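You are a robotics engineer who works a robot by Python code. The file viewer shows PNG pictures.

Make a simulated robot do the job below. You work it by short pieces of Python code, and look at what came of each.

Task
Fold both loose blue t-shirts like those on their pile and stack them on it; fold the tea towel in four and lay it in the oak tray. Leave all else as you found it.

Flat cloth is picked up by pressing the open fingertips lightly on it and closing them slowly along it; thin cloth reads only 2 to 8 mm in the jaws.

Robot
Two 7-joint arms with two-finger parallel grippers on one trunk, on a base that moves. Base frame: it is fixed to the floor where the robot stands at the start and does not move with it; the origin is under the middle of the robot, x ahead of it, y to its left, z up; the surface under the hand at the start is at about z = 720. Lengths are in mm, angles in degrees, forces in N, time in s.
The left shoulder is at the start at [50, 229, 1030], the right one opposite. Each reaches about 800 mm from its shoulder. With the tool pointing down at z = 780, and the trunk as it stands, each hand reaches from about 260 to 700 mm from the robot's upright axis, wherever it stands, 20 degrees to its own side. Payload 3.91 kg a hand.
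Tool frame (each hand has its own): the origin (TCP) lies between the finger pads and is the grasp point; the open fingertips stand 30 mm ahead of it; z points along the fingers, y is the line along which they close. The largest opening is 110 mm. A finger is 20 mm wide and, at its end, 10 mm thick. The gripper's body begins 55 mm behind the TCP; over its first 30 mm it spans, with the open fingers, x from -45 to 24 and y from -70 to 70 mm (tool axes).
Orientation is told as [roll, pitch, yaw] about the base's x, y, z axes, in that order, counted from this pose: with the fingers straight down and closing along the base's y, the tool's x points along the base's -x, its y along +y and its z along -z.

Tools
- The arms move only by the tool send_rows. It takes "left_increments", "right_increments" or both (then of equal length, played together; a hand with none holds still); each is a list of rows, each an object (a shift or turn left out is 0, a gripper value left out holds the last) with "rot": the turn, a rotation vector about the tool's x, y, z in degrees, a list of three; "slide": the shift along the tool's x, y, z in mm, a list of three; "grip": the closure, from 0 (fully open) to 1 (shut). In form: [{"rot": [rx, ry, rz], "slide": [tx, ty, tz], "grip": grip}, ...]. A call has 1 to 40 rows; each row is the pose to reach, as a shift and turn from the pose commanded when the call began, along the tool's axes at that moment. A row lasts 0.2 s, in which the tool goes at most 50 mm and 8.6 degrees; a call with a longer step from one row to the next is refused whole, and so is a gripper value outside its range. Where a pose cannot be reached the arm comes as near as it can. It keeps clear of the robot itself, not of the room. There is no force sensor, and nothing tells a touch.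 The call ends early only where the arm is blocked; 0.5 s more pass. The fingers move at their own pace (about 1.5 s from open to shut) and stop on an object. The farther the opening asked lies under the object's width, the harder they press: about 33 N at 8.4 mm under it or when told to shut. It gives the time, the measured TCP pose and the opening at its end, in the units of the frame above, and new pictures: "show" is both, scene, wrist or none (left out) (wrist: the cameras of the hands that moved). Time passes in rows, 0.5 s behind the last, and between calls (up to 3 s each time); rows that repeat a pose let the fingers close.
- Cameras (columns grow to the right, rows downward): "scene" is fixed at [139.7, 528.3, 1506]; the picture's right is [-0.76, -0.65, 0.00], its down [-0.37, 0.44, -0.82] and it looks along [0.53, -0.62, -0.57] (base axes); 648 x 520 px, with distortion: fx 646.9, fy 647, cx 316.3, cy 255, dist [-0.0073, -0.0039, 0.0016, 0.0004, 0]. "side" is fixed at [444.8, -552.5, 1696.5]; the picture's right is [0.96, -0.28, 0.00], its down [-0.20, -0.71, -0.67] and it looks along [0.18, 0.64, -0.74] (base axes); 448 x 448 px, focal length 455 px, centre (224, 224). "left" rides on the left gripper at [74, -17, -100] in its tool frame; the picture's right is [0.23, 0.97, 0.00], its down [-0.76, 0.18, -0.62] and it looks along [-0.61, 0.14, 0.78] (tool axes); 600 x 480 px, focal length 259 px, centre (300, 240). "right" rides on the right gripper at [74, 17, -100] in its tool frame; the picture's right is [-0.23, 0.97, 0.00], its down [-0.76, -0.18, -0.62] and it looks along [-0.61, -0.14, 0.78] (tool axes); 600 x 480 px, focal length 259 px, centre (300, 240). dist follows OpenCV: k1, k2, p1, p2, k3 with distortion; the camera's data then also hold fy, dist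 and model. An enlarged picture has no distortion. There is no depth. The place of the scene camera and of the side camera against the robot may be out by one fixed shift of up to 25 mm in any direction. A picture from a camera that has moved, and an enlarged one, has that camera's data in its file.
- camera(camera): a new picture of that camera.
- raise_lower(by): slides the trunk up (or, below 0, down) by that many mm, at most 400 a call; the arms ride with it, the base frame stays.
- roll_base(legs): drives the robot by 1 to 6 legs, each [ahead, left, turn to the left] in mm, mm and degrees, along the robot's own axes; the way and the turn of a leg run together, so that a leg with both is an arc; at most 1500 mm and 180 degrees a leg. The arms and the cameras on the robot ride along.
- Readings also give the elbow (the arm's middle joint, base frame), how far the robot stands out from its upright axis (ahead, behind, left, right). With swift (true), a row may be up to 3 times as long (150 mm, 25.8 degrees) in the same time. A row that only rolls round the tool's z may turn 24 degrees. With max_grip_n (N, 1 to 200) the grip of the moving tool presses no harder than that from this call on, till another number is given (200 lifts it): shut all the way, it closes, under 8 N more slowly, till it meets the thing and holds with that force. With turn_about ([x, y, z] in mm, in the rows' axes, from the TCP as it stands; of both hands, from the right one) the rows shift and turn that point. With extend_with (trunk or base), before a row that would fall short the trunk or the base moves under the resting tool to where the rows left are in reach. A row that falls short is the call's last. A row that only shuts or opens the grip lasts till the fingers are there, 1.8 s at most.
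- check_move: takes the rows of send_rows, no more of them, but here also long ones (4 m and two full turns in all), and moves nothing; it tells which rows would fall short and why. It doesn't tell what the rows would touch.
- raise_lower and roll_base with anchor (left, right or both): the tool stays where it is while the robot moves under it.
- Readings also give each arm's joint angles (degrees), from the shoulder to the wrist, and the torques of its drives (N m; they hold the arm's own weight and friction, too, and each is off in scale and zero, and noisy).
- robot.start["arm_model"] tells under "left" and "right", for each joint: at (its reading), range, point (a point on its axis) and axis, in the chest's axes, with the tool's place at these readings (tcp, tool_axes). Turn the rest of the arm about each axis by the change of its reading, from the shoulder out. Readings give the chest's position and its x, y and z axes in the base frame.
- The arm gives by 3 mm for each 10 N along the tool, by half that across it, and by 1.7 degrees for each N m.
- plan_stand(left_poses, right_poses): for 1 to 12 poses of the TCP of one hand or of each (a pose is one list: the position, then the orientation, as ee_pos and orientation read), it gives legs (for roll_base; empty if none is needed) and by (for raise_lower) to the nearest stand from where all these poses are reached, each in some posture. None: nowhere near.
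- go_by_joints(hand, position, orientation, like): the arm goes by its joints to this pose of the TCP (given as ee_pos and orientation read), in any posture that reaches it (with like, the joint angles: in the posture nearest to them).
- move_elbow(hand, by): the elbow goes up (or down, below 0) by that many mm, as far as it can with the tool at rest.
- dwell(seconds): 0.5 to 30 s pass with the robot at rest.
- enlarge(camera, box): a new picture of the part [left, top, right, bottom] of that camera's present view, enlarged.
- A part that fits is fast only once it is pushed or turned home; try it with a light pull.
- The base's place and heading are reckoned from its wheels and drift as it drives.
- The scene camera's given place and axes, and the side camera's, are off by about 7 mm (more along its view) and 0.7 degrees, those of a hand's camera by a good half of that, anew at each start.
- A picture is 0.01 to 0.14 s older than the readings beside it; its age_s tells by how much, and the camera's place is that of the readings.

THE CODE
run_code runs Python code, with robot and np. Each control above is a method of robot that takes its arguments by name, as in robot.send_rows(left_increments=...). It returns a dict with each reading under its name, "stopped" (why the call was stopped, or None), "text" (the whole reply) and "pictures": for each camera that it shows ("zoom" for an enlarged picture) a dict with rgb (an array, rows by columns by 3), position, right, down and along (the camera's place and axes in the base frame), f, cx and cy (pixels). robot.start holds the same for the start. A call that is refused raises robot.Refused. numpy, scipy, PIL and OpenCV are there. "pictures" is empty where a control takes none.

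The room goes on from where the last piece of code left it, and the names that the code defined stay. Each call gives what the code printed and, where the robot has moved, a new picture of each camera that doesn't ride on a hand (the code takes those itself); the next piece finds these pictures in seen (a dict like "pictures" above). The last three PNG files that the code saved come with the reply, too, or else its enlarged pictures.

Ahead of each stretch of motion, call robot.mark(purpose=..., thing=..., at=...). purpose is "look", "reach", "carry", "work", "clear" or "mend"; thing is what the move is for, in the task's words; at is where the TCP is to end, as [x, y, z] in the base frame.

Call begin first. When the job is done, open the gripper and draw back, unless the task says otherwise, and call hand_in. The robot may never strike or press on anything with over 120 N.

Request:
begin()

```text
The code runs in /workdir/runs/start0.
time: 0.0
left_ee_pos: [313.0, 163.1, 1187.5]
left_orientation: [0.2, 0.5, 0.1]
left_width: 110.0
left_joint angles: [144.6, 37.9, -92.6, 95.0, 139.0, -114.9, 67.6]
left_joint torques: [8.56, -1.85, 5.08, -4.31, -0.03, 0.02, -0.13]
left_elbow: [199.1, 403.1, 1239.0]
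right_ee_pos: [379.2, -172.3, 1254.5]
right_orientation: [0.1, 0.0, -0.1]
right_width: 110.0
right_joint angles: [159.1, 21.7, -123.8, 66.5, -32.6, 115.2, -141.5]
right_joint torques: [8.5, -1.34, 2.4, -4.96, 0.01, 0.13, 0.12]
right_elbow: [164.9, -328.0, 1301.2]
trunk travel left (down, up): [-250.0, 253.0]
robot x, y, heading: [4.0, 0.2, 0.0]
stands out: [430.0, 300.0, 470.0, 400.0]
chest position: [-0.0, -0.0, 1030.0]
chest axes: [[1.0, 0.0, 0.0], [0.0, 1.0, 0.0], [0.0, 0.0, 1.0]]
at 0 s; pictures: scene, side
```

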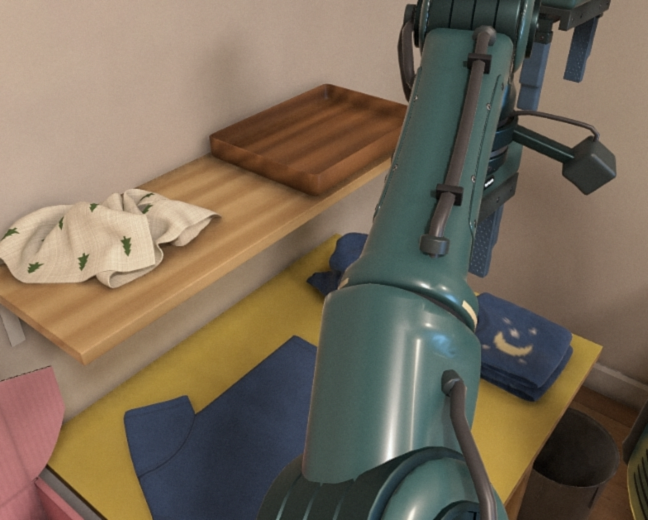

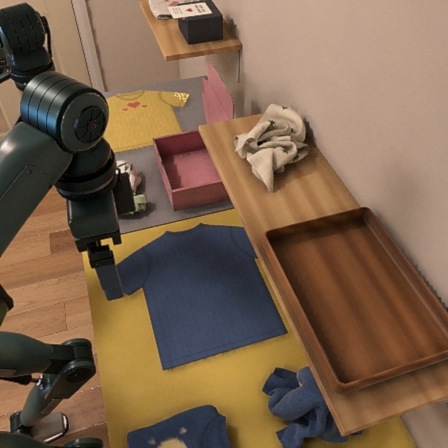

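```python
from PIL import Image
import cv2, json
print({k:v for k,v in robot.start.items() if k not in('pictures','text')})
def save(p,name,scale=1):
    im=Image.fromarray(p['rgb'])
    if scale!=1: im=im.resize((int(im.width*scale),int(im.height*scale)),Image.LANCZOS)
    im.save(name)
P={}
for c in ['left','right','side','scene']:
    r=robot.camera(camera=c); P[c]=r['pictures'][c]
    print(c,{k:v for k,v in P[c].items() if k!='rgb'})
save(P['left'],'l.png',2);save(P['right'],'r.png',2);save(P['side'],'s.png',2.5)
```

```text
{'stopped': None, 'time': 0.0, 'left_ee_pos': [313.0, 163.1, 1187.5], 'left_orientation': [0.2, 0.5, 0.1], 'left_width': 110.0, 'left_joint angles': [144.6, 37.9, -92.6, 95.0, 139.0, -114.9, 67.6], 'left_joint torques': [8.56, -1.85, 5.08, -4.31, -0.03, 0.02, -0.13], 'left_elbow': [199.1, 403.1, 1239.0], 'right_ee_pos': [379.2, -172.3, 1254.5], 'right_orientation': [0.1, 0.0, -0.1], 'right_width': 110.0, 'right_joint angles': [159.1, 21.7, -123.8, 66.5, -32.6, 115.2, -141.5], 'right_joint torques': [8.5, -1.34, 2.4, -4.96, 0.01, 0.13, 0.12], 'right_elbow': [164.9, -328.0, 1301.2], 'trunk travel left (down, up)': [-250.0, 253.0], 'robot x, y, heading': [4.0, 0.2, 0.0], 'stands out': [430.0, 300.0, 470.0, 400.0], 'chest position': [-0.0, -0.0, 1030.0], 'chest axes': [[1.0, 0.0, 0.0], [0.0, 1.0, 0.0], [0.0, 0.0, 1.0]], 'arm_model': {'left': {'at': [144.64, 37.86, -92.61, 95.02, 139.04, -114.95, 67.62], 'range': [[-66.0, 170.0], [-23.0, 147.0], [-147.0, 147.0], [2.0, 144.0], [-164.0, 164.0], [-115.0, 115.0], [-172.0, 172.0]], 'point': [[50.0, 164.6, 0.0], [50.0, 229.0, 0.0], [92.5, 286.1, 59.9], [199.5, 403.5, 209.1], [242.9, 333.7, 262.6], [314.4, 162.5, 347.4], [313.9, 162.7, 292.4]], 'axis': [[0.0, -1.0, 0.0], [-0.8155, 0.0, 0.5787], [-0.4569, -0.6137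, -0.6439], [0.7986, 0.0359, -0.6009], [-0.3504, 0.8394, -0.4155], [-0.9239, -0.3826, 0.006], [0.0082, -0.0041, 1.0]], 'slides': [False, False, False, False, False, False, False], 'tcp': [312.8, 163.3, 157.4], 'tool_axes': [[-1.0, -0.0021, 0.0082], [-0.002, 1.0, 0.0041], [-0.0082, 0.0041, -1.0]]}, 'right': {'at': [159.08, 21.69, -123.75, 66.45, -32.63, 115.23, -141.51], 'range': [[-66.0, 170.0], [-23.0, 147.0], [-147.0, 147.0], [2.0, 144.0], [-164.0, 164.0], [-115.0, 115.0], [-172.0, 172.0]], 'point': [[50.0, -164.6, 0.0], [50.0, -229.0, 0.0], [80.9, -263.4, 80.7], [165.4, -328.1, 270.8], [234.5, -287.3, 327.1], [379.1, -172.9, 414.5], [379.2, -172.8, 359.5]], 'axis': [[0.0, -1.0, 0.0], [0.9341, 0.0, -0.357], [0.3318, -0.3697, 0.8679], [-0.7033, 0.5162, 0.4887], [0.7089, 0.5606, 0.4281], [-0.6209, 0.7839, 0.0017], [0.0005, 0.0026, -1.0]], 'slides': [False, False, False, False, False, False, False], 'tcp': [379.2, -172.4, 224.5], 'tool_axes': [[-1.0, 0.0019, -0.0005], [0.0019, 1.0, 0.0026], [0.0005, 0.0026, -1.0]]}}}
left {'position': array([ 239.2,  146.4, 1288.8]), 'right': array([-0.2304,  0.9731,  0.0051]), 'down': array([0.766 , 0.1781, 0.6176]), 'along': array([ 0.6001,  0.1462, -0.7864]), 'f': 259.2, 'cx': 300.0, 'cy': 240.0, 'age_s': 0.025}
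right {'position': array([ 306., -155., 1354.]), 'right': array([0.2279, 0.9737, 0.0019]), 'down': array([ 0.761 , -0.1794,  0.6233]), 'along': array([ 0.6073, -0.1405, -0.7819]), 'f': 259.2, 'cx': 300.0, 'cy': 240.0, 'age_s': 0.039}
side {'position': array([ 444.8, -552.5, 1696.5]), 'right': array([ 0.9614, -0.2751,  0.    ]), 'down': array([-0.2046, -0.7149, -0.6686]), 'along': array([ 0.1839,  0.6428, -0.7436]), 'f': 455.4, 'cx': 224.0, 'cy': 224.0, 'age_s': 0.128}
scene {'position': array([ 139.7,  528.3, 1506. ]), 'right': array([-0.7593, -0.6508,  0.    ]), 'down': array([-0.3737,  0.4361, -0.8186]), 'along': array([ 0.5328, -0.6216, -0.5743]), 'f': 646.9, 'cx': 316.3, 'cy': 255.0, 'fy': 647.0, 'dist': array([-0.0073, -0.0039,  0.0016,  0.0004,  0.    ]), 'model': 'radial', 'age_s': 0.121}
at 0 s; pictures: l.png, r.png, s.png
```

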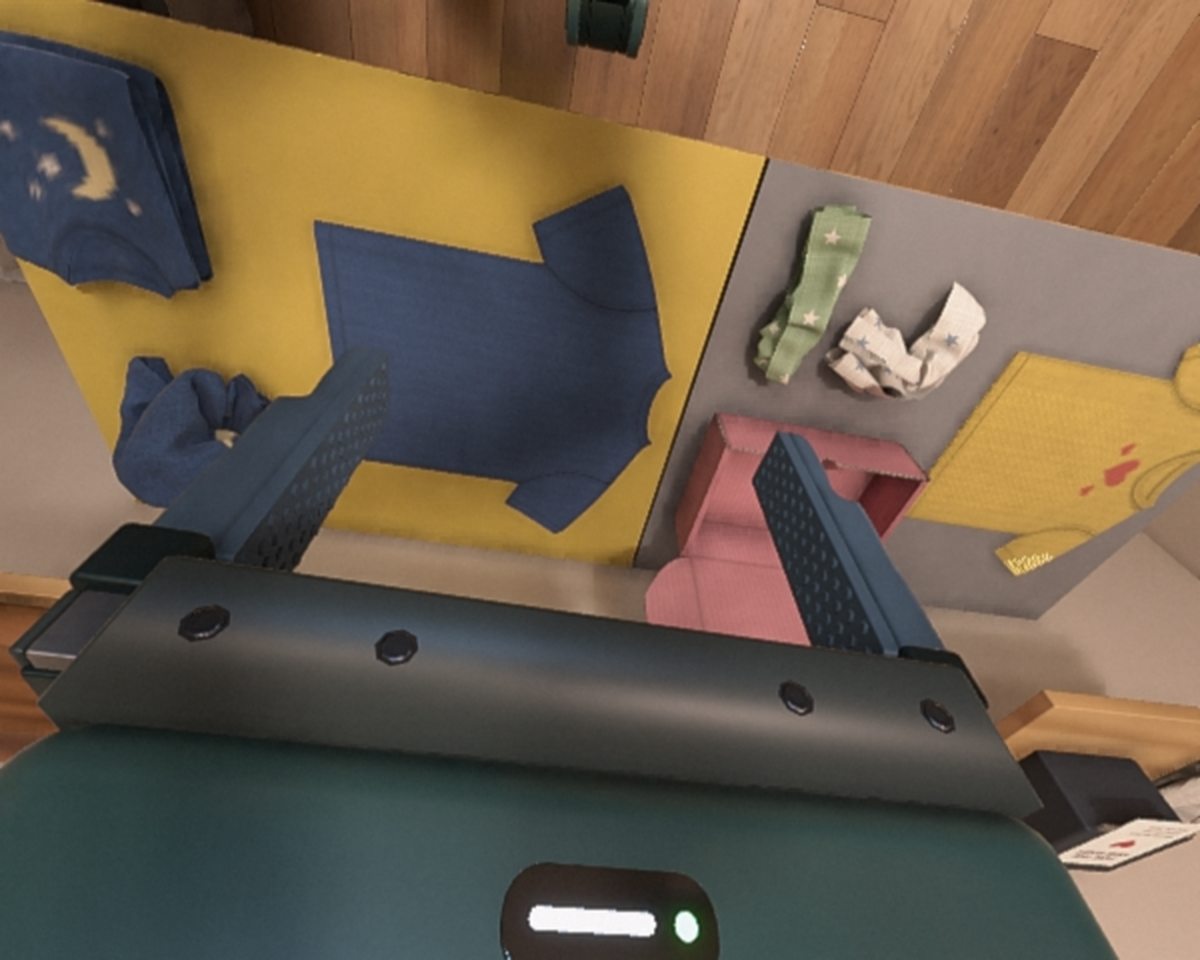

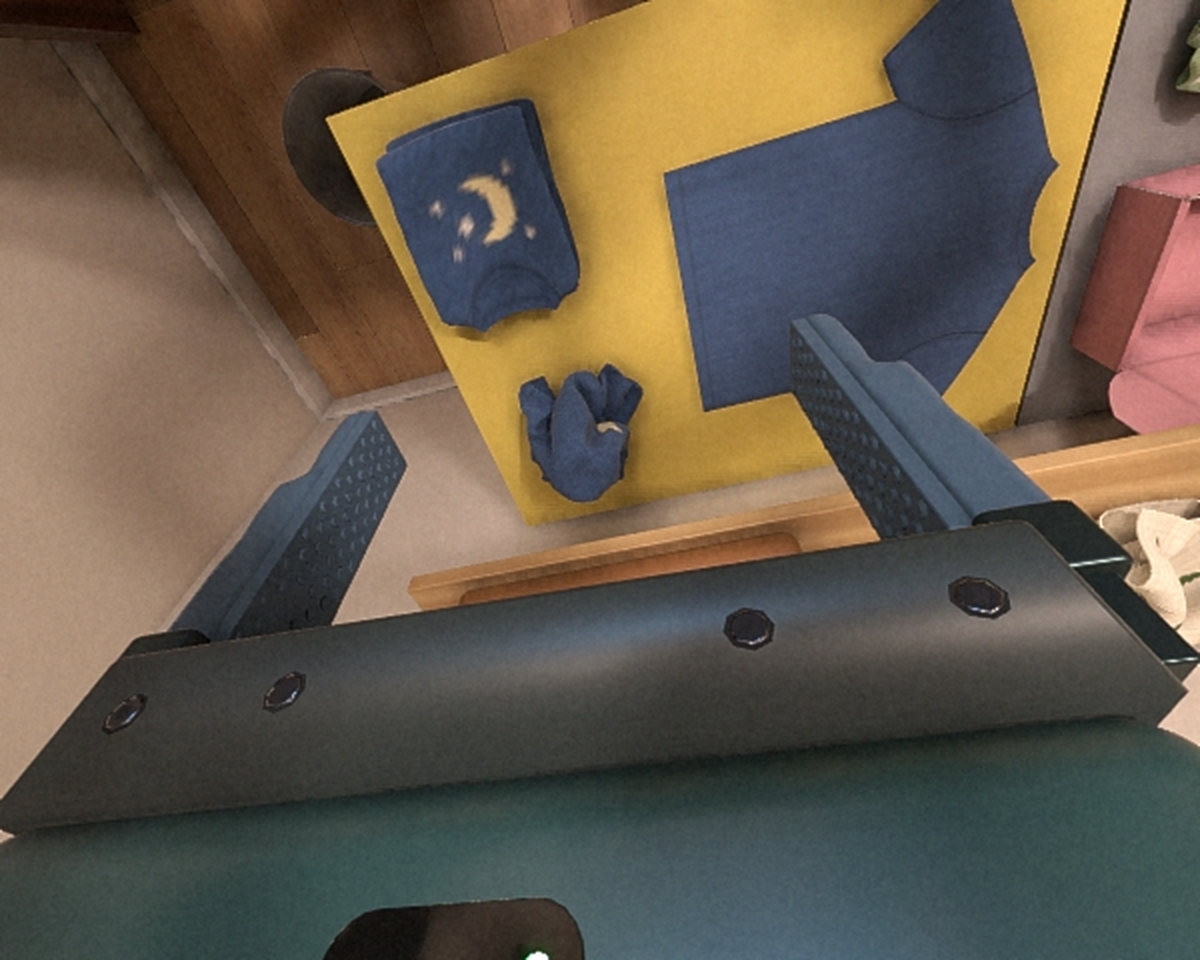

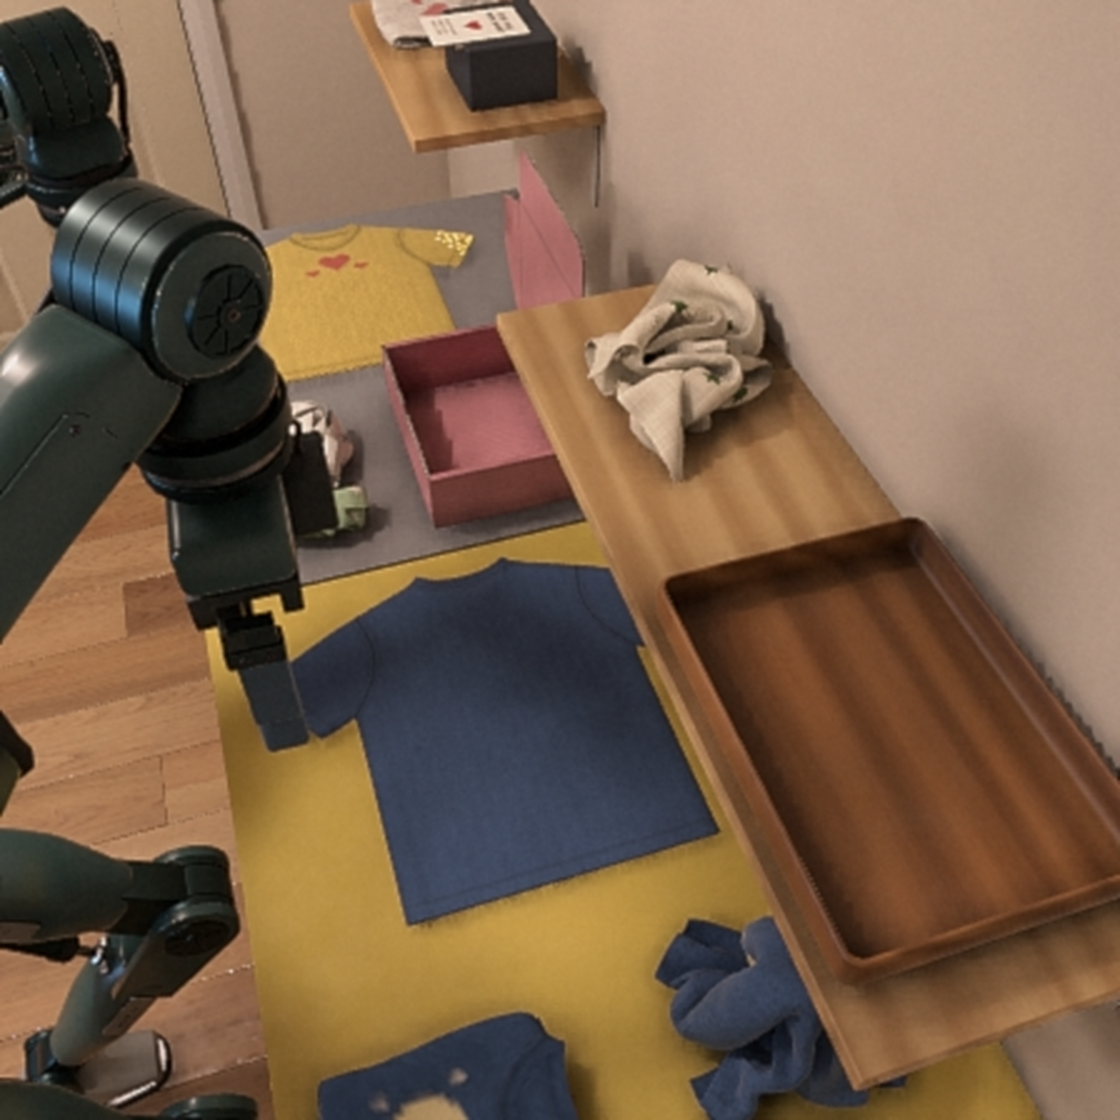

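```python
def ray(p,u,v):
    x=(u-p['cx'])/p['f']; y=(v-p['cy'])/p.get('fy',p['f'])
    if 'dist' in p and p['dist'] is not None:
        K=np.array([[p['f'],0,p['cx']],[0,p.get('fy',p['f']),p['cy']],[0,0,1]])
        x,y=cv2.undistortPoints(np.array([[[u,v]]],float),K,np.array(p['dist']))[0,0]
    d=np.array(p['along'])+x*np.array(p['right'])+y*np.array(p['down'])
    return np.array(p['position'],float),d/np.linalg.norm(d)
def bp(p,u,v,z):
    o,d=ray(p,u,v); return o+d*(z-o[2])/d[2]
def proj(p,X):
    X=np.asarray(X,float)-np.array(p['position'])
    a=X@np.array(p['along']); x=X@np.array(p['right'])/a; y=X@np.array(p['down'])/a
    if 'dist' in p and p['dist'] is not None:
        k1,k2,p1,p2,k3=p['dist']; r2=x*x+y*y; g=1+k1*r2+k2*r2*r2+k3*r2**3
        x,y=x*g+2*p1*x*y+p2*(r2+2*x*x), y*g+p1*(r2+2*y*y)+2*p2*x*y
    u=p['cx']+p['f']*x; v=p['cy']+p.get('fy',p['f'])*y
    u=np.where(a>1,u,-1e4)
    return np.stack([u,v],-1)
def tri(*obs):
    A=np.zeros((3,3));b=np.zeros(3);rs=[]
    for p,u,v in obs:
        o,d=ray(p,u,v);M=np.eye(3)-np.outer(d,d);A+=M;b+=M@o;rs.append((o,M))
    X=np.linalg.solve(A,b)
    return X.round(1),[round(float(np.linalg.norm(M@(X-o))),1) for o,M in rs]
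def ortho(p,z=720,xr=(150,900),yr=(-650,500),s=1.0,grid=50,name=None,gain=1):
    # up = +x, left = +y
    xs=np.arange(xr[1],xr[0],-1/s); ys=np.arange(yr[1],yr[0],-1/s)
    Y,X=np.meshgrid(ys,xs)
    uv=proj(p,np.stack([X,Y,np.full_like(X,z)],-1)).astype(np.float32)
    im=cv2.remap(p['rgb'],uv[...,0],uv[...,1],cv2.INTER_CUBIC)
    if gain!=1: im=(255*(im/255.)**(1/gain)).astype(np.uint8)
    im=np.ascontiguousarray(im)
    if grid:
        ov=im.copy()
        for x in range(int(np.ceil(xr[0]/grid)*grid),int(xr[1]),grid):
            r=int(round((xr[1]-x)*s)); cv2.line(ov,(0,r),(im.shape[1],r),(255,255,255),1)
        for y in range(int(np.ceil(yr[0]/grid)*grid),int(yr[1]),grid):
            c=int(round((yr[1]-y)*s)); cv2.line(ov,(c,0),(c,im.shape[0]),(255,255,255),1)
        im=cv2.addWeighted(im,0.8,ov,0.2,0)
        for x in range(int(np.ceil(xr[0]/grid)*grid),int(xr[1]),grid):
            r=int(round((xr[1]-x)*s)); cv2.putText(im,str(x),(2,r+4),0,0.4,(255,0,0),1)
        for y in range(int(np.ceil(yr[0]/grid)*grid),int(yr[1]),grid):
            c=int(round((yr[1]-y)*s)); cv2.putText(im,str(y),(c-14,12),0,0.4,(255,0,0),1)
    if name: Image.fromarray(im).save(name)
    return im
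P0=dict(P)
ortho(P['left'],name='a.png');ortho(P['right'],name='b.png');ortho(P['side'],name='c.png')
print(tri((P['left'],315/2,221/2),(P['right'],665/2,173/2),(P['side'],408/2.5,924/2.5)))
print(tri((P['right'],704/2,411/2),(P['side'],719/2.5,832/2.5),(P['scene'],295,335)))
print(tri((P['left'],671/2,377/2),(P['right'],1059/2,163/2),(P['side'],416/2.5,578/2.5)))
print('shelf', tri((P['side'],498/2.5,315/2.5),(P['scene'],83,358)))
print('shelf', tri((P['side'],857/2.5,1085/2.5),(P['right'],411/2,578/2)))
print('tray', tri((P['side'],665/2.5,580/2.5),(P['scene'],318,177)))
print('tray', tri((P['side'],920/2.5,518/2.5),(P['scene'],210,136)))
```

```text
(array([ 420.2, -100.6,  720.4]), [2.8, 13.4, 16.2])
(array([721.9, -94.9, 730.1]), [15.1, 11.4, 4.7])
(array([508.2, 308. , 710.5]), [6.6, 11.2, 15.6])
shelf (array([ 631.5,  321.8, 1047.3]), [3.7, 3.7])
shelf (array([ 646.9, -408.7, 1031.4]), [14.6, 14.6])
tray (array([ 655.5,  -69.4, 1087.5]), [6.3, 6.3])
tray (array([ 862. ,  -61.2, 1087.4]), [2.2, 2.2])
at 0 s; pictures: a.png, b.png, c.png
```

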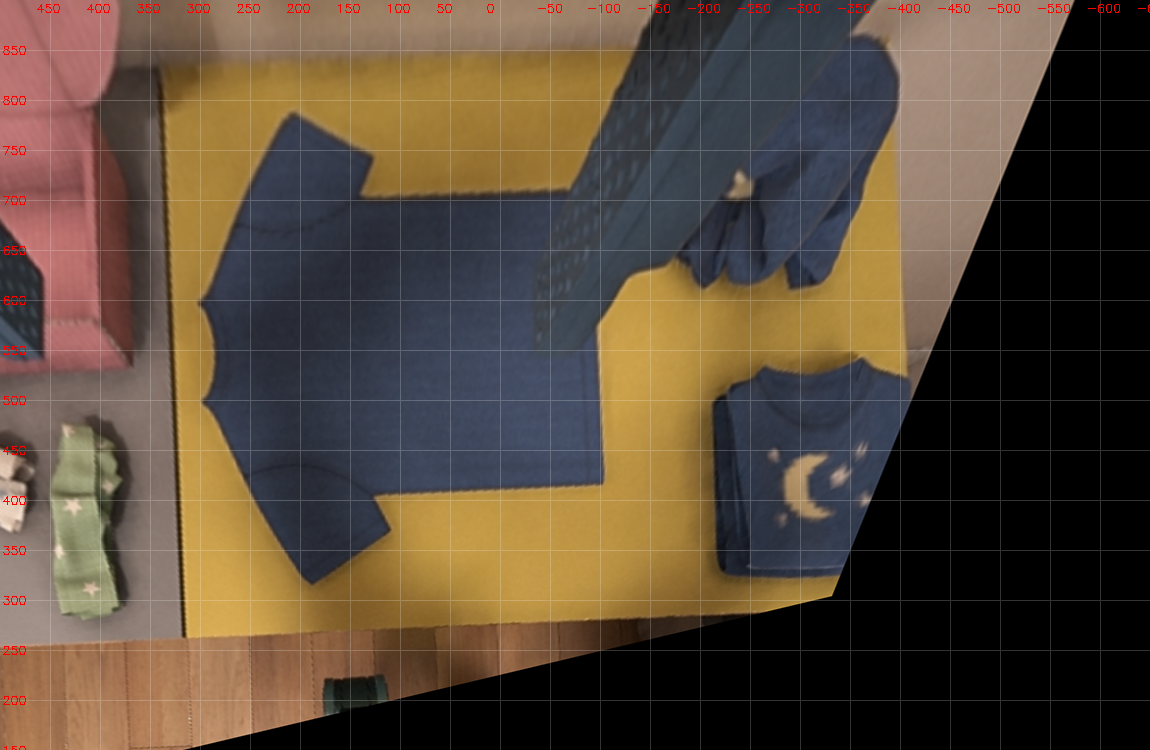

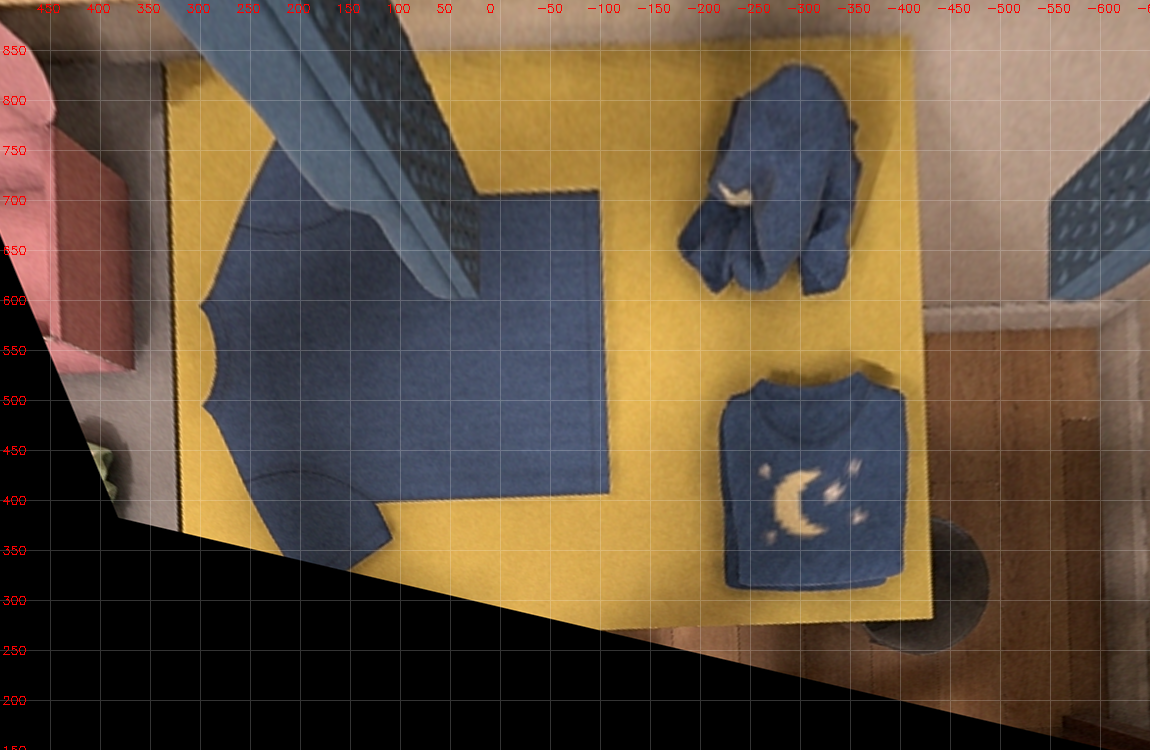

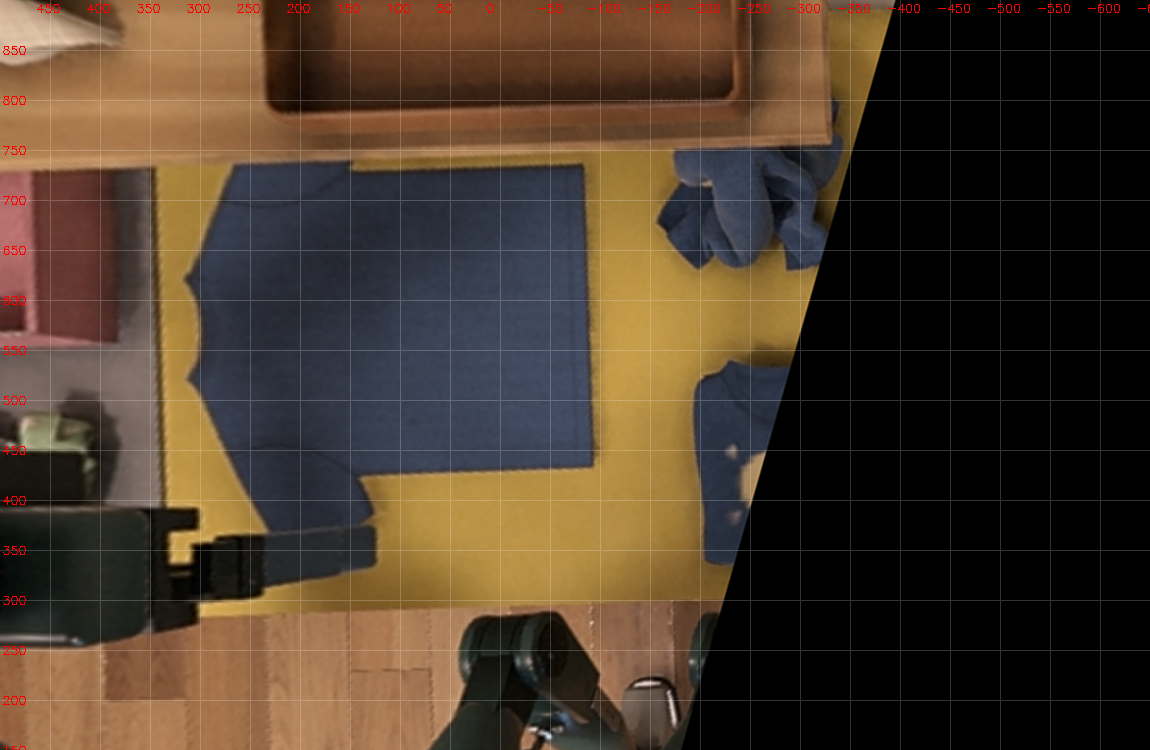

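```python
Z={}
r=robot.enlarge(camera='right',box=[175,35,315,175]); Z['r']=r['pictures']['zoom']; save(Z['r'],'a.png')
print({k:(v if k!='rgb' else v.shape) for k,v in Z['r'].items()})
r=robot.enlarge(camera='scene',box=[465,280,595,410]); Z['s']=r['pictures']['zoom']
r=robot.enlarge(camera='left',box=[0,10,140,150]); Z['l']=r['pictures']['zoom']
def gsave(p,name,g=1.5,scale=1):
    im=(255*(p['rgb']/255.)**(1/g)).astype(np.uint8)
    im=Image.fromarray(im)
    if scale!=1: im=im.resize((int(im.width*scale),int(im.height*scale)),Image.LANCZOS)
    im.save(name)
gsave(Z['r'],'a.png',1.5,1.5);gsave(Z['s'],'b.png',1.7,1.5);gsave(Z['l'],'c.png',1.7,1.5)
```

```text
{'position': array([ 306., -155., 1354.]), 'right': array([0.2279, 0.9737, 0.0019]), 'down': array([ 0.761 , -0.1794,  0.6233]), 'along': array([ 0.6073, -0.1405, -0.7819]), 'f': 888.8, 'cx': 488.6, 'cy': 702.9, 'age_s': 0.039, 'rgb': (480, 600, 3)}
at 0 s; pictures: a.png, b.png, c.png
```

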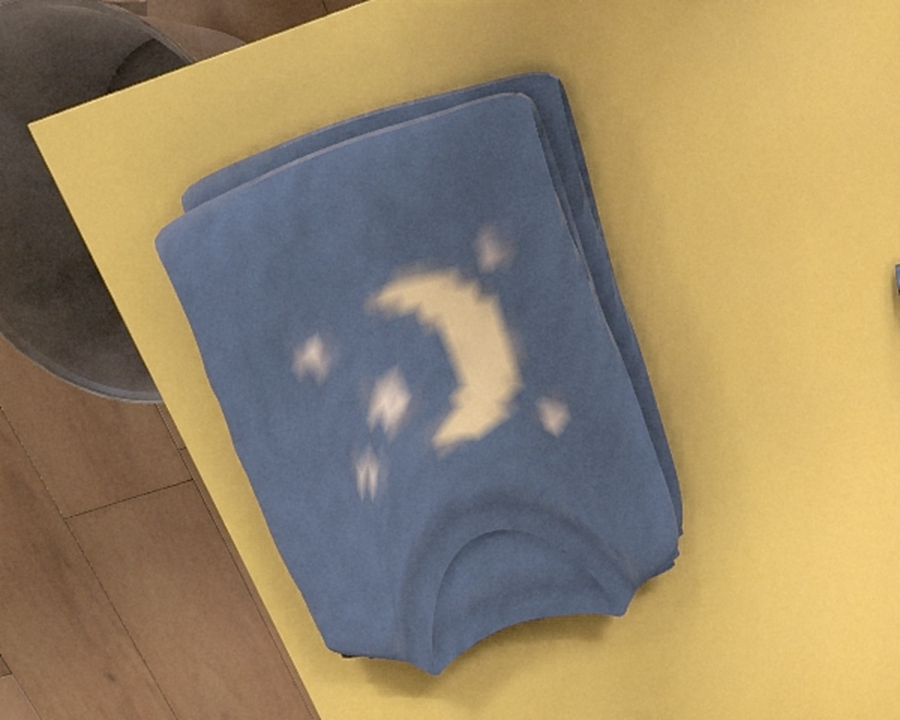

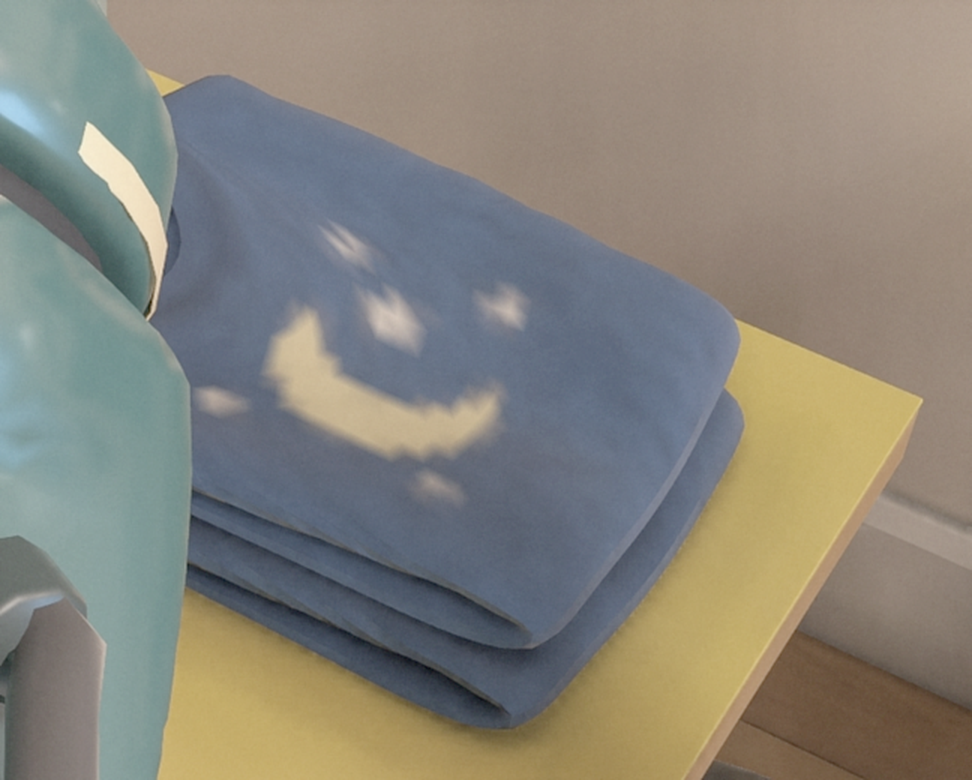

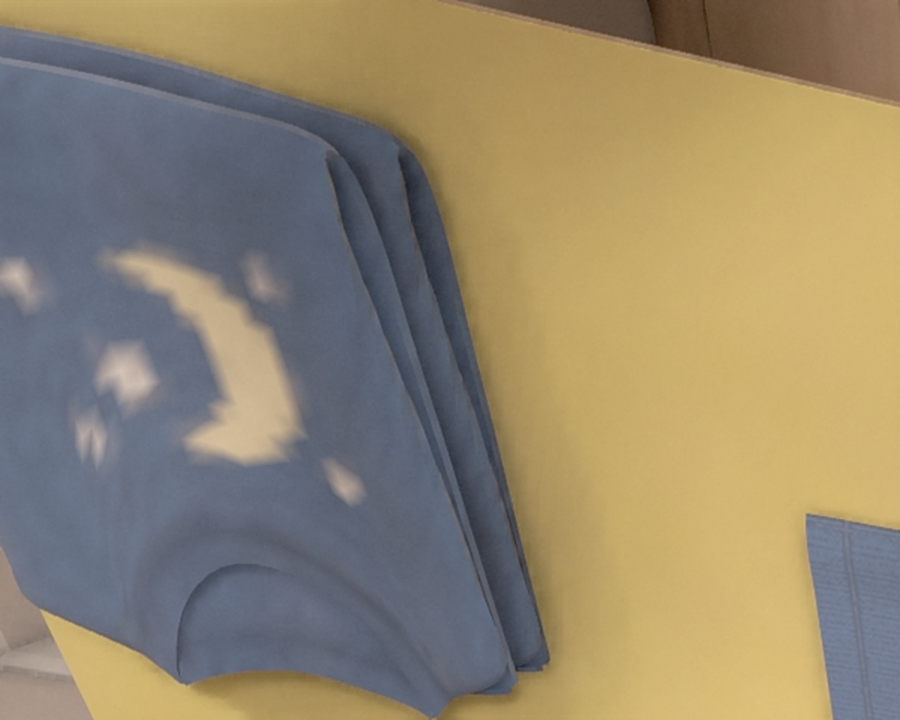

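```python
def zoom(cam,box):
    return robot.enlarge(camera=cam,box=[int(b) for b in box])['pictures']['zoom']
def G(p,g=1.5): return (255*(p['rgb']/255.)**(1/g)).astype(np.uint8)
def mosaic(ims,name,h=600):
    out=[]
    for im in ims:
        out.append(cv2.resize(im,(int(im.shape[1]*h/im.shape[0]),h),interpolation=cv2.INTER_CUBIC))
    Image.fromarray(np.hstack(out)).save(name)
Z['c1']=zoom('right',[245,170,340,260]);Z['c2']=zoom('side',[255,355,365,448]);Z['c3']=zoom('left',[45,165,155,260])
mosaic([G(Z['c1'],1.8),G(Z['c2'],1.8),G(Z['c3'],1.8)],'a.png',500)
Z['t1']=zoom('scene',[0,140,240,330]);Z['t2']=zoom('side',[220,90,330,200])
mosaic([G(Z['t1'],1),G(Z['t2'],1)],'b.png',650)
Z['f']=zoom('side',[120,0,260,140]); Z['k']=zoom('side',[0,250,150,448])
mosaic([G(Z['f'],1.2),G(Z['k'],1.5)],'c.png',600)
```

```text
at 0 s; pictures: a.png, b.png, c.png
```

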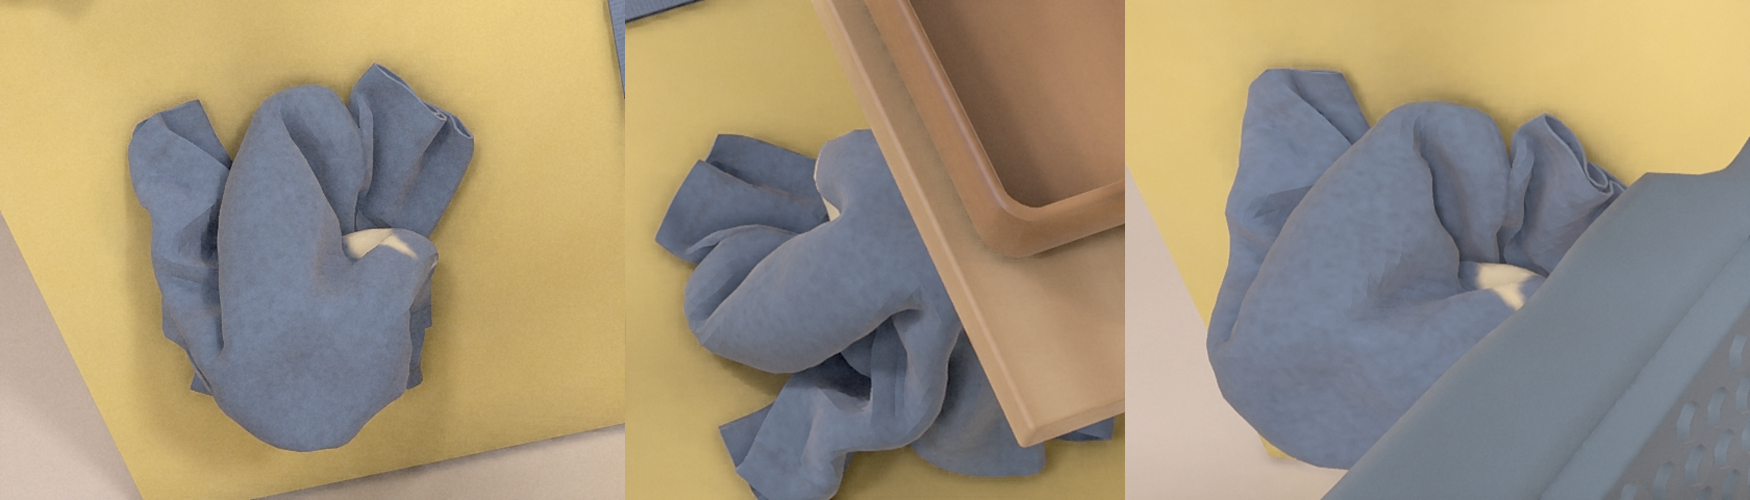

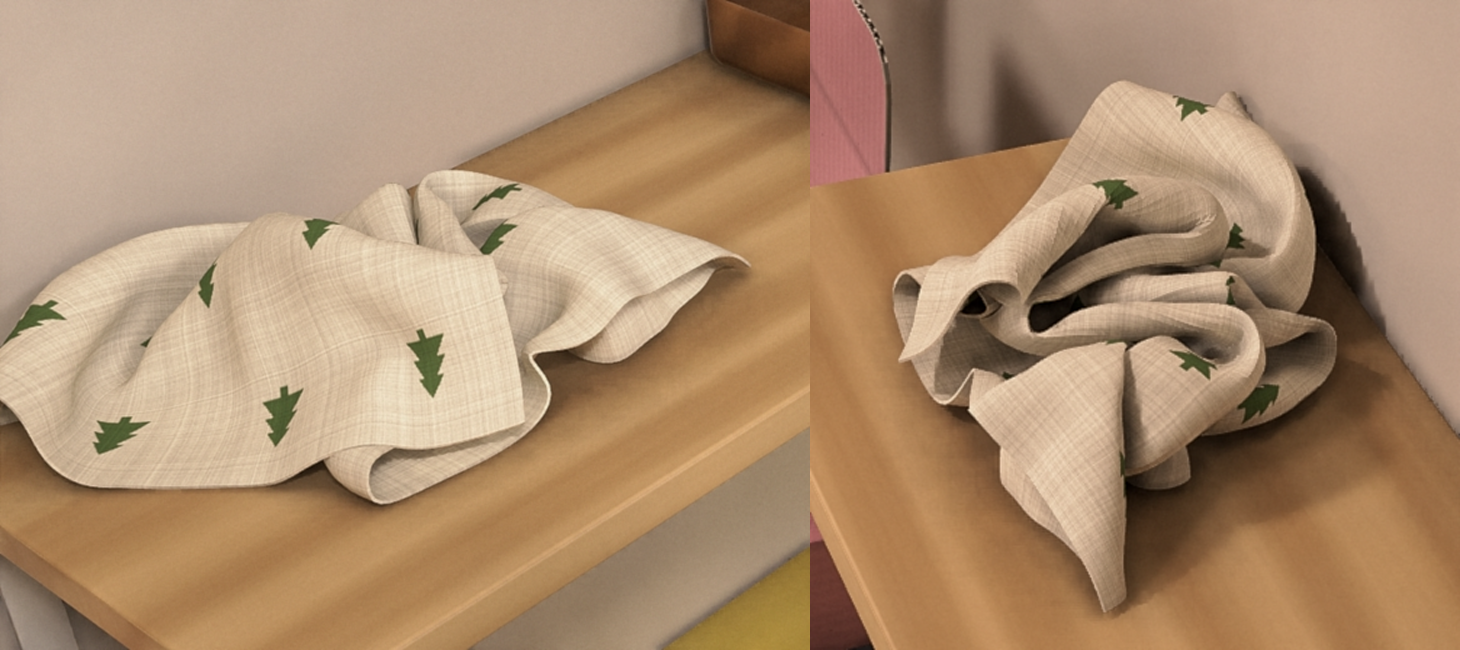

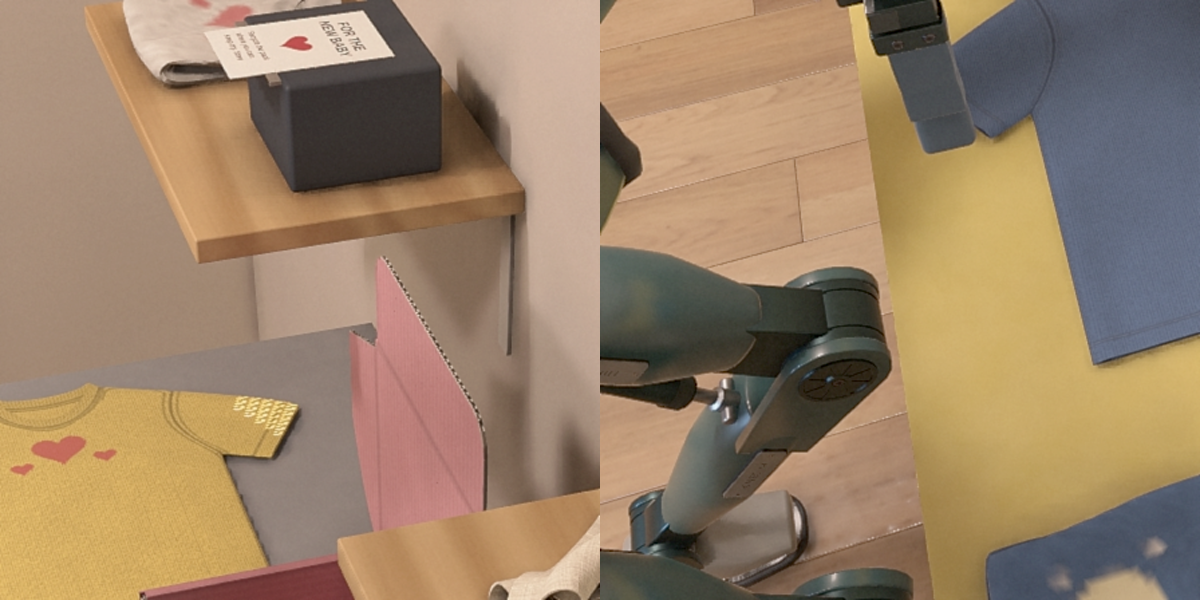

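```python
from scipy.optimize import least_squares
from scipy.spatial.transform import Rotation as Rot
def crop(p,u,v,r=10,k=10):
    M=np.array([[k,0,(r-u)*k],[0,k,(r-v)*k]],float)
    im=cv2.warpAffine(G(p,1.4),M,(2*r*k,2*r*k),flags=cv2.INTER_CUBIC)
    cv2.drawMarker(im,(r*k,r*k),(255,0,0),cv2.MARKER_CROSS,14,1); return im
obs={'A':{'left':(157.2,110),'right':(332,86.3),'side':(163,369.3)},
'B':{'right':(351.7,205.2),'side':(287.4,332.5),'scene':(294.5,335)},
'C':{'left':(335.5,188.2),'right':(529.5,81.3),'side':(166,230.5)},
'D':{'left':(325.5,221),'right':(517.5,131.3),'side':(201,222.8)},
'E':{'left':(266,111.5),'right':(441.3,30.2),'side':(127.5,295)},
'F':{'left':(252.6,250.7),'scene':(187,395)},
'G':{'left':(278.7,266.3),'scene':(124.5,411.5)},
'H':{'left':(259,241.3),'scene':(195,413)},
'I':{'right':(162.6,58.3),'scene':(602.5,346)},
'K':{'left':(272.2,130.7),'right':(448.7,49.7),'side':(142,287)}}
tiles=[crop(P0[c],*uv) for k in obs for c,uv in obs[k].items()]
while len(tiles)%9: tiles.append(np.zeros_like(tiles[0]))
Image.fromarray(np.vstack([np.hstack(tiles[i:i+9]) for i in range(0,len(tiles),9)])).save('a.png')
```

```text
at 0 s; pictures: a.png
```

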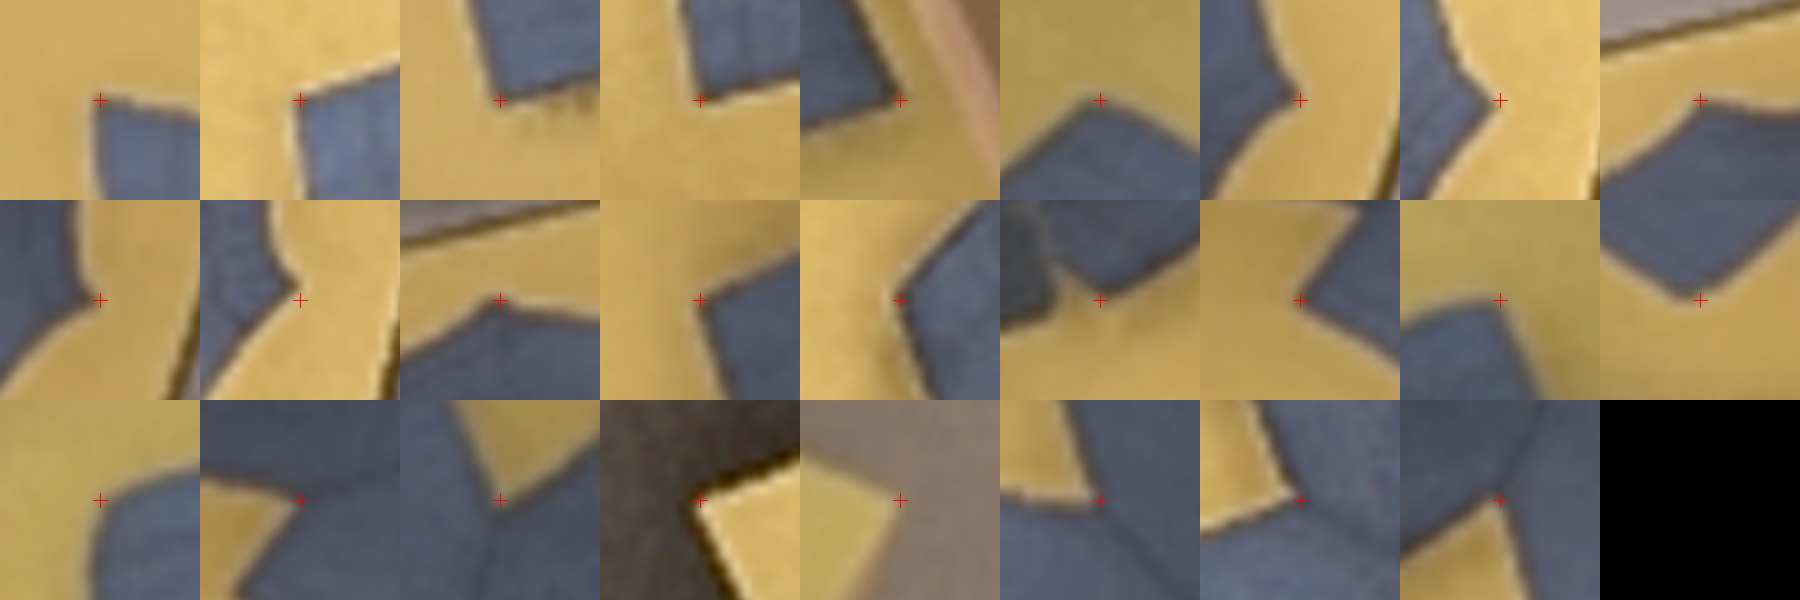

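```python
CAL={c:np.zeros(6) for c in ['left','right','side','scene']}
def fix(p,c,cal=None):
    v=(CAL[c] if cal is None else cal)
    R=np.stack([p['right'],p['down'],p['along']],1).astype(float)
    R2=R@Rot.from_rotvec(np.radians(v[3:])).as_matrix()
    q=dict(p); q['position']=np.array(p['position'])+R@v[:3]; q['right'],q['down'],q['along']=R2.T
    return q
OB=[] # name, cam, pic, u, v
for k in obs:
    for c,uv in obs[k].items(): OB.append((k,c,P0[c],*uv))
for c,z,pts in [('right',Z['r'],dict(s1=(490,248),s2=(553,415),s3=(313,355),s4=(390,398),s5=(368,473),p1=(437,673),p2=(622,616),I=(28,123))),
                ('scene',Z['s'],dict(s1=(438,487),s2=(220,402),s3=(503,307),s4=(392,320),s5=(347,245),I=(923,400))),
                ('left',Z['l'],dict(s1=(262,277),s2=(345,482),s3=(20,282),s4=(126,372),s5=(93,435),p1=(186,685),p2=(434,718),A=(806,514)))]:
    for k,(u,v) in pts.items(): OB.append((k,c,z,u/1.5,v/1.5))
OB+=[('sh1','side',P0['side'],498/2.5,315/2.5),('sh1','scene',P0['scene'],83,358),
('sh2','side',P0['side'],857/2.5,1083/2.5),('sh2','right',P0['right'],411/2,590/2),
('tw1','scene',Z['t1'],749*Z['t1']['rgb'].shape[0]/650,265*Z['t1']['rgb'].shape[0]/650),('tw1','side',Z['t2'],(1108-810)*448/650,613*448/650),
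('tw2','scene',Z['t1'],524*Z['t1']['rgb'].shape[0]/650,422*Z['t1']['rgb'].shape[0]/650),('tw2','side',Z['t2'],(900-810)*448/650,362*448/650)]
flat=set('ABCDEFGHIK')
def BA(OB,fixed={}):
    names=sorted({o[0] for o in OB}); cams=list(CAL)
    X0=[tri(*[(o[2],o[3],o[4]) for o in OB if o[0]==n])[0] if n not in fixed else np.array(fixed[n],float) for n in names]
    def res(x):
        cal={c:x[6*i:6*i+6] for i,c in enumerate(cams)}; X=x[25:].reshape(-1,3); zt=x[24]; r=[]
        for n,c,p,u,v in OB:
            f0={'left':259,'right':259,'side':455,'scene':647}[c]
            r+=list((proj(fix(p,c,cal[c]),X[names.index(n)])-[u,v])/(0.6*p['f']/f0))
        for c in cams:
            h=c in('left','right')
            r+=list(cal[c][:3]/(4 if h else 14))+list(cal[c][3:]/(0.4 if h else 0.6))
        for n in names:
            if n in flat: r.append((X[names.index(n),2]-zt-(0 if n=='I' else 3))/1.)
            if n in fixed: r+=list((X[names.index(n)]-fixed[n])/2.5)
        r.append((zt-720)/3); return np.array(r)
    s=least_squares(res,np.r_[np.zeros(24),720,np.ravel(X0)],loss='soft_l1')
    for i,c in enumerate(cams): CAL[c]=s.x[6*i:6*i+6]; print(c,CAL[c].round(2))
    print('zt',s.x[24],'cost',s.cost)
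    return {n:s.x[25+3*i:28+3*i].round(1) for i,n in enumerate(names)}
X=BA(OB)
for k,v in X.items(): print(k,v)
ortho(fix(Z['r'],'right'),z=X['s4'][2],xr=(270,570),yr=(-450,-150),s=3,grid=20,name='a.png',gain=1.4)
ortho(fix(P0['left'],'left'),z=722,xr=(250,870),yr=(-200,380),s=1.6,name='b.png',gain=1.4)
```

```text
left [ 0.17  0.38 -7.   -0.31 -0.54  0.35]
right [ 1.9   0.9   6.62 -0.26  0.1  -0.07]
side [-8.24  8.44 -6.61 -0.33 -0.42 -0.19]
scene [ 7.17  9.89  2.53 -0.18  0.09 -0.26]
zt 719.9156174776934 cost 14.161628510325624
A [ 414.8 -107.6  723.1]
B [714.  -96.8 722.6]
C [498.9 294.5 723.1]
D [601.  298.2 722.8]
E [369.4 106.6 723.2]
F [747.1 119.8 723. ]
G [793.6 204.9 723. ]
H [709.4 135.1 722.8]
I [ 290.8 -428.5  719.9]
K [404.  123.9 722.7]
p1 [ 525.6 -344.2  752.4]
p2 [ 519.6 -253.   750.2]
s1 [ 367.9 -261.1  758.5]
s2 [ 430.4 -256.8  754.6]
s3 [ 387.8 -343.3  755.3]
s4 [ 409.6 -320.1  754.1]
s5 [ 434.3 -340.1  754.4]
sh1 [ 614.7  321.  1037. ]
sh2 [ 642.6 -410.5 1038.2]
tw1 [ 700.8   53.3 1042.5]
tw2 [ 666.1  187.7 1055.9]
at 0 s; pictures: a.png, b.png
```

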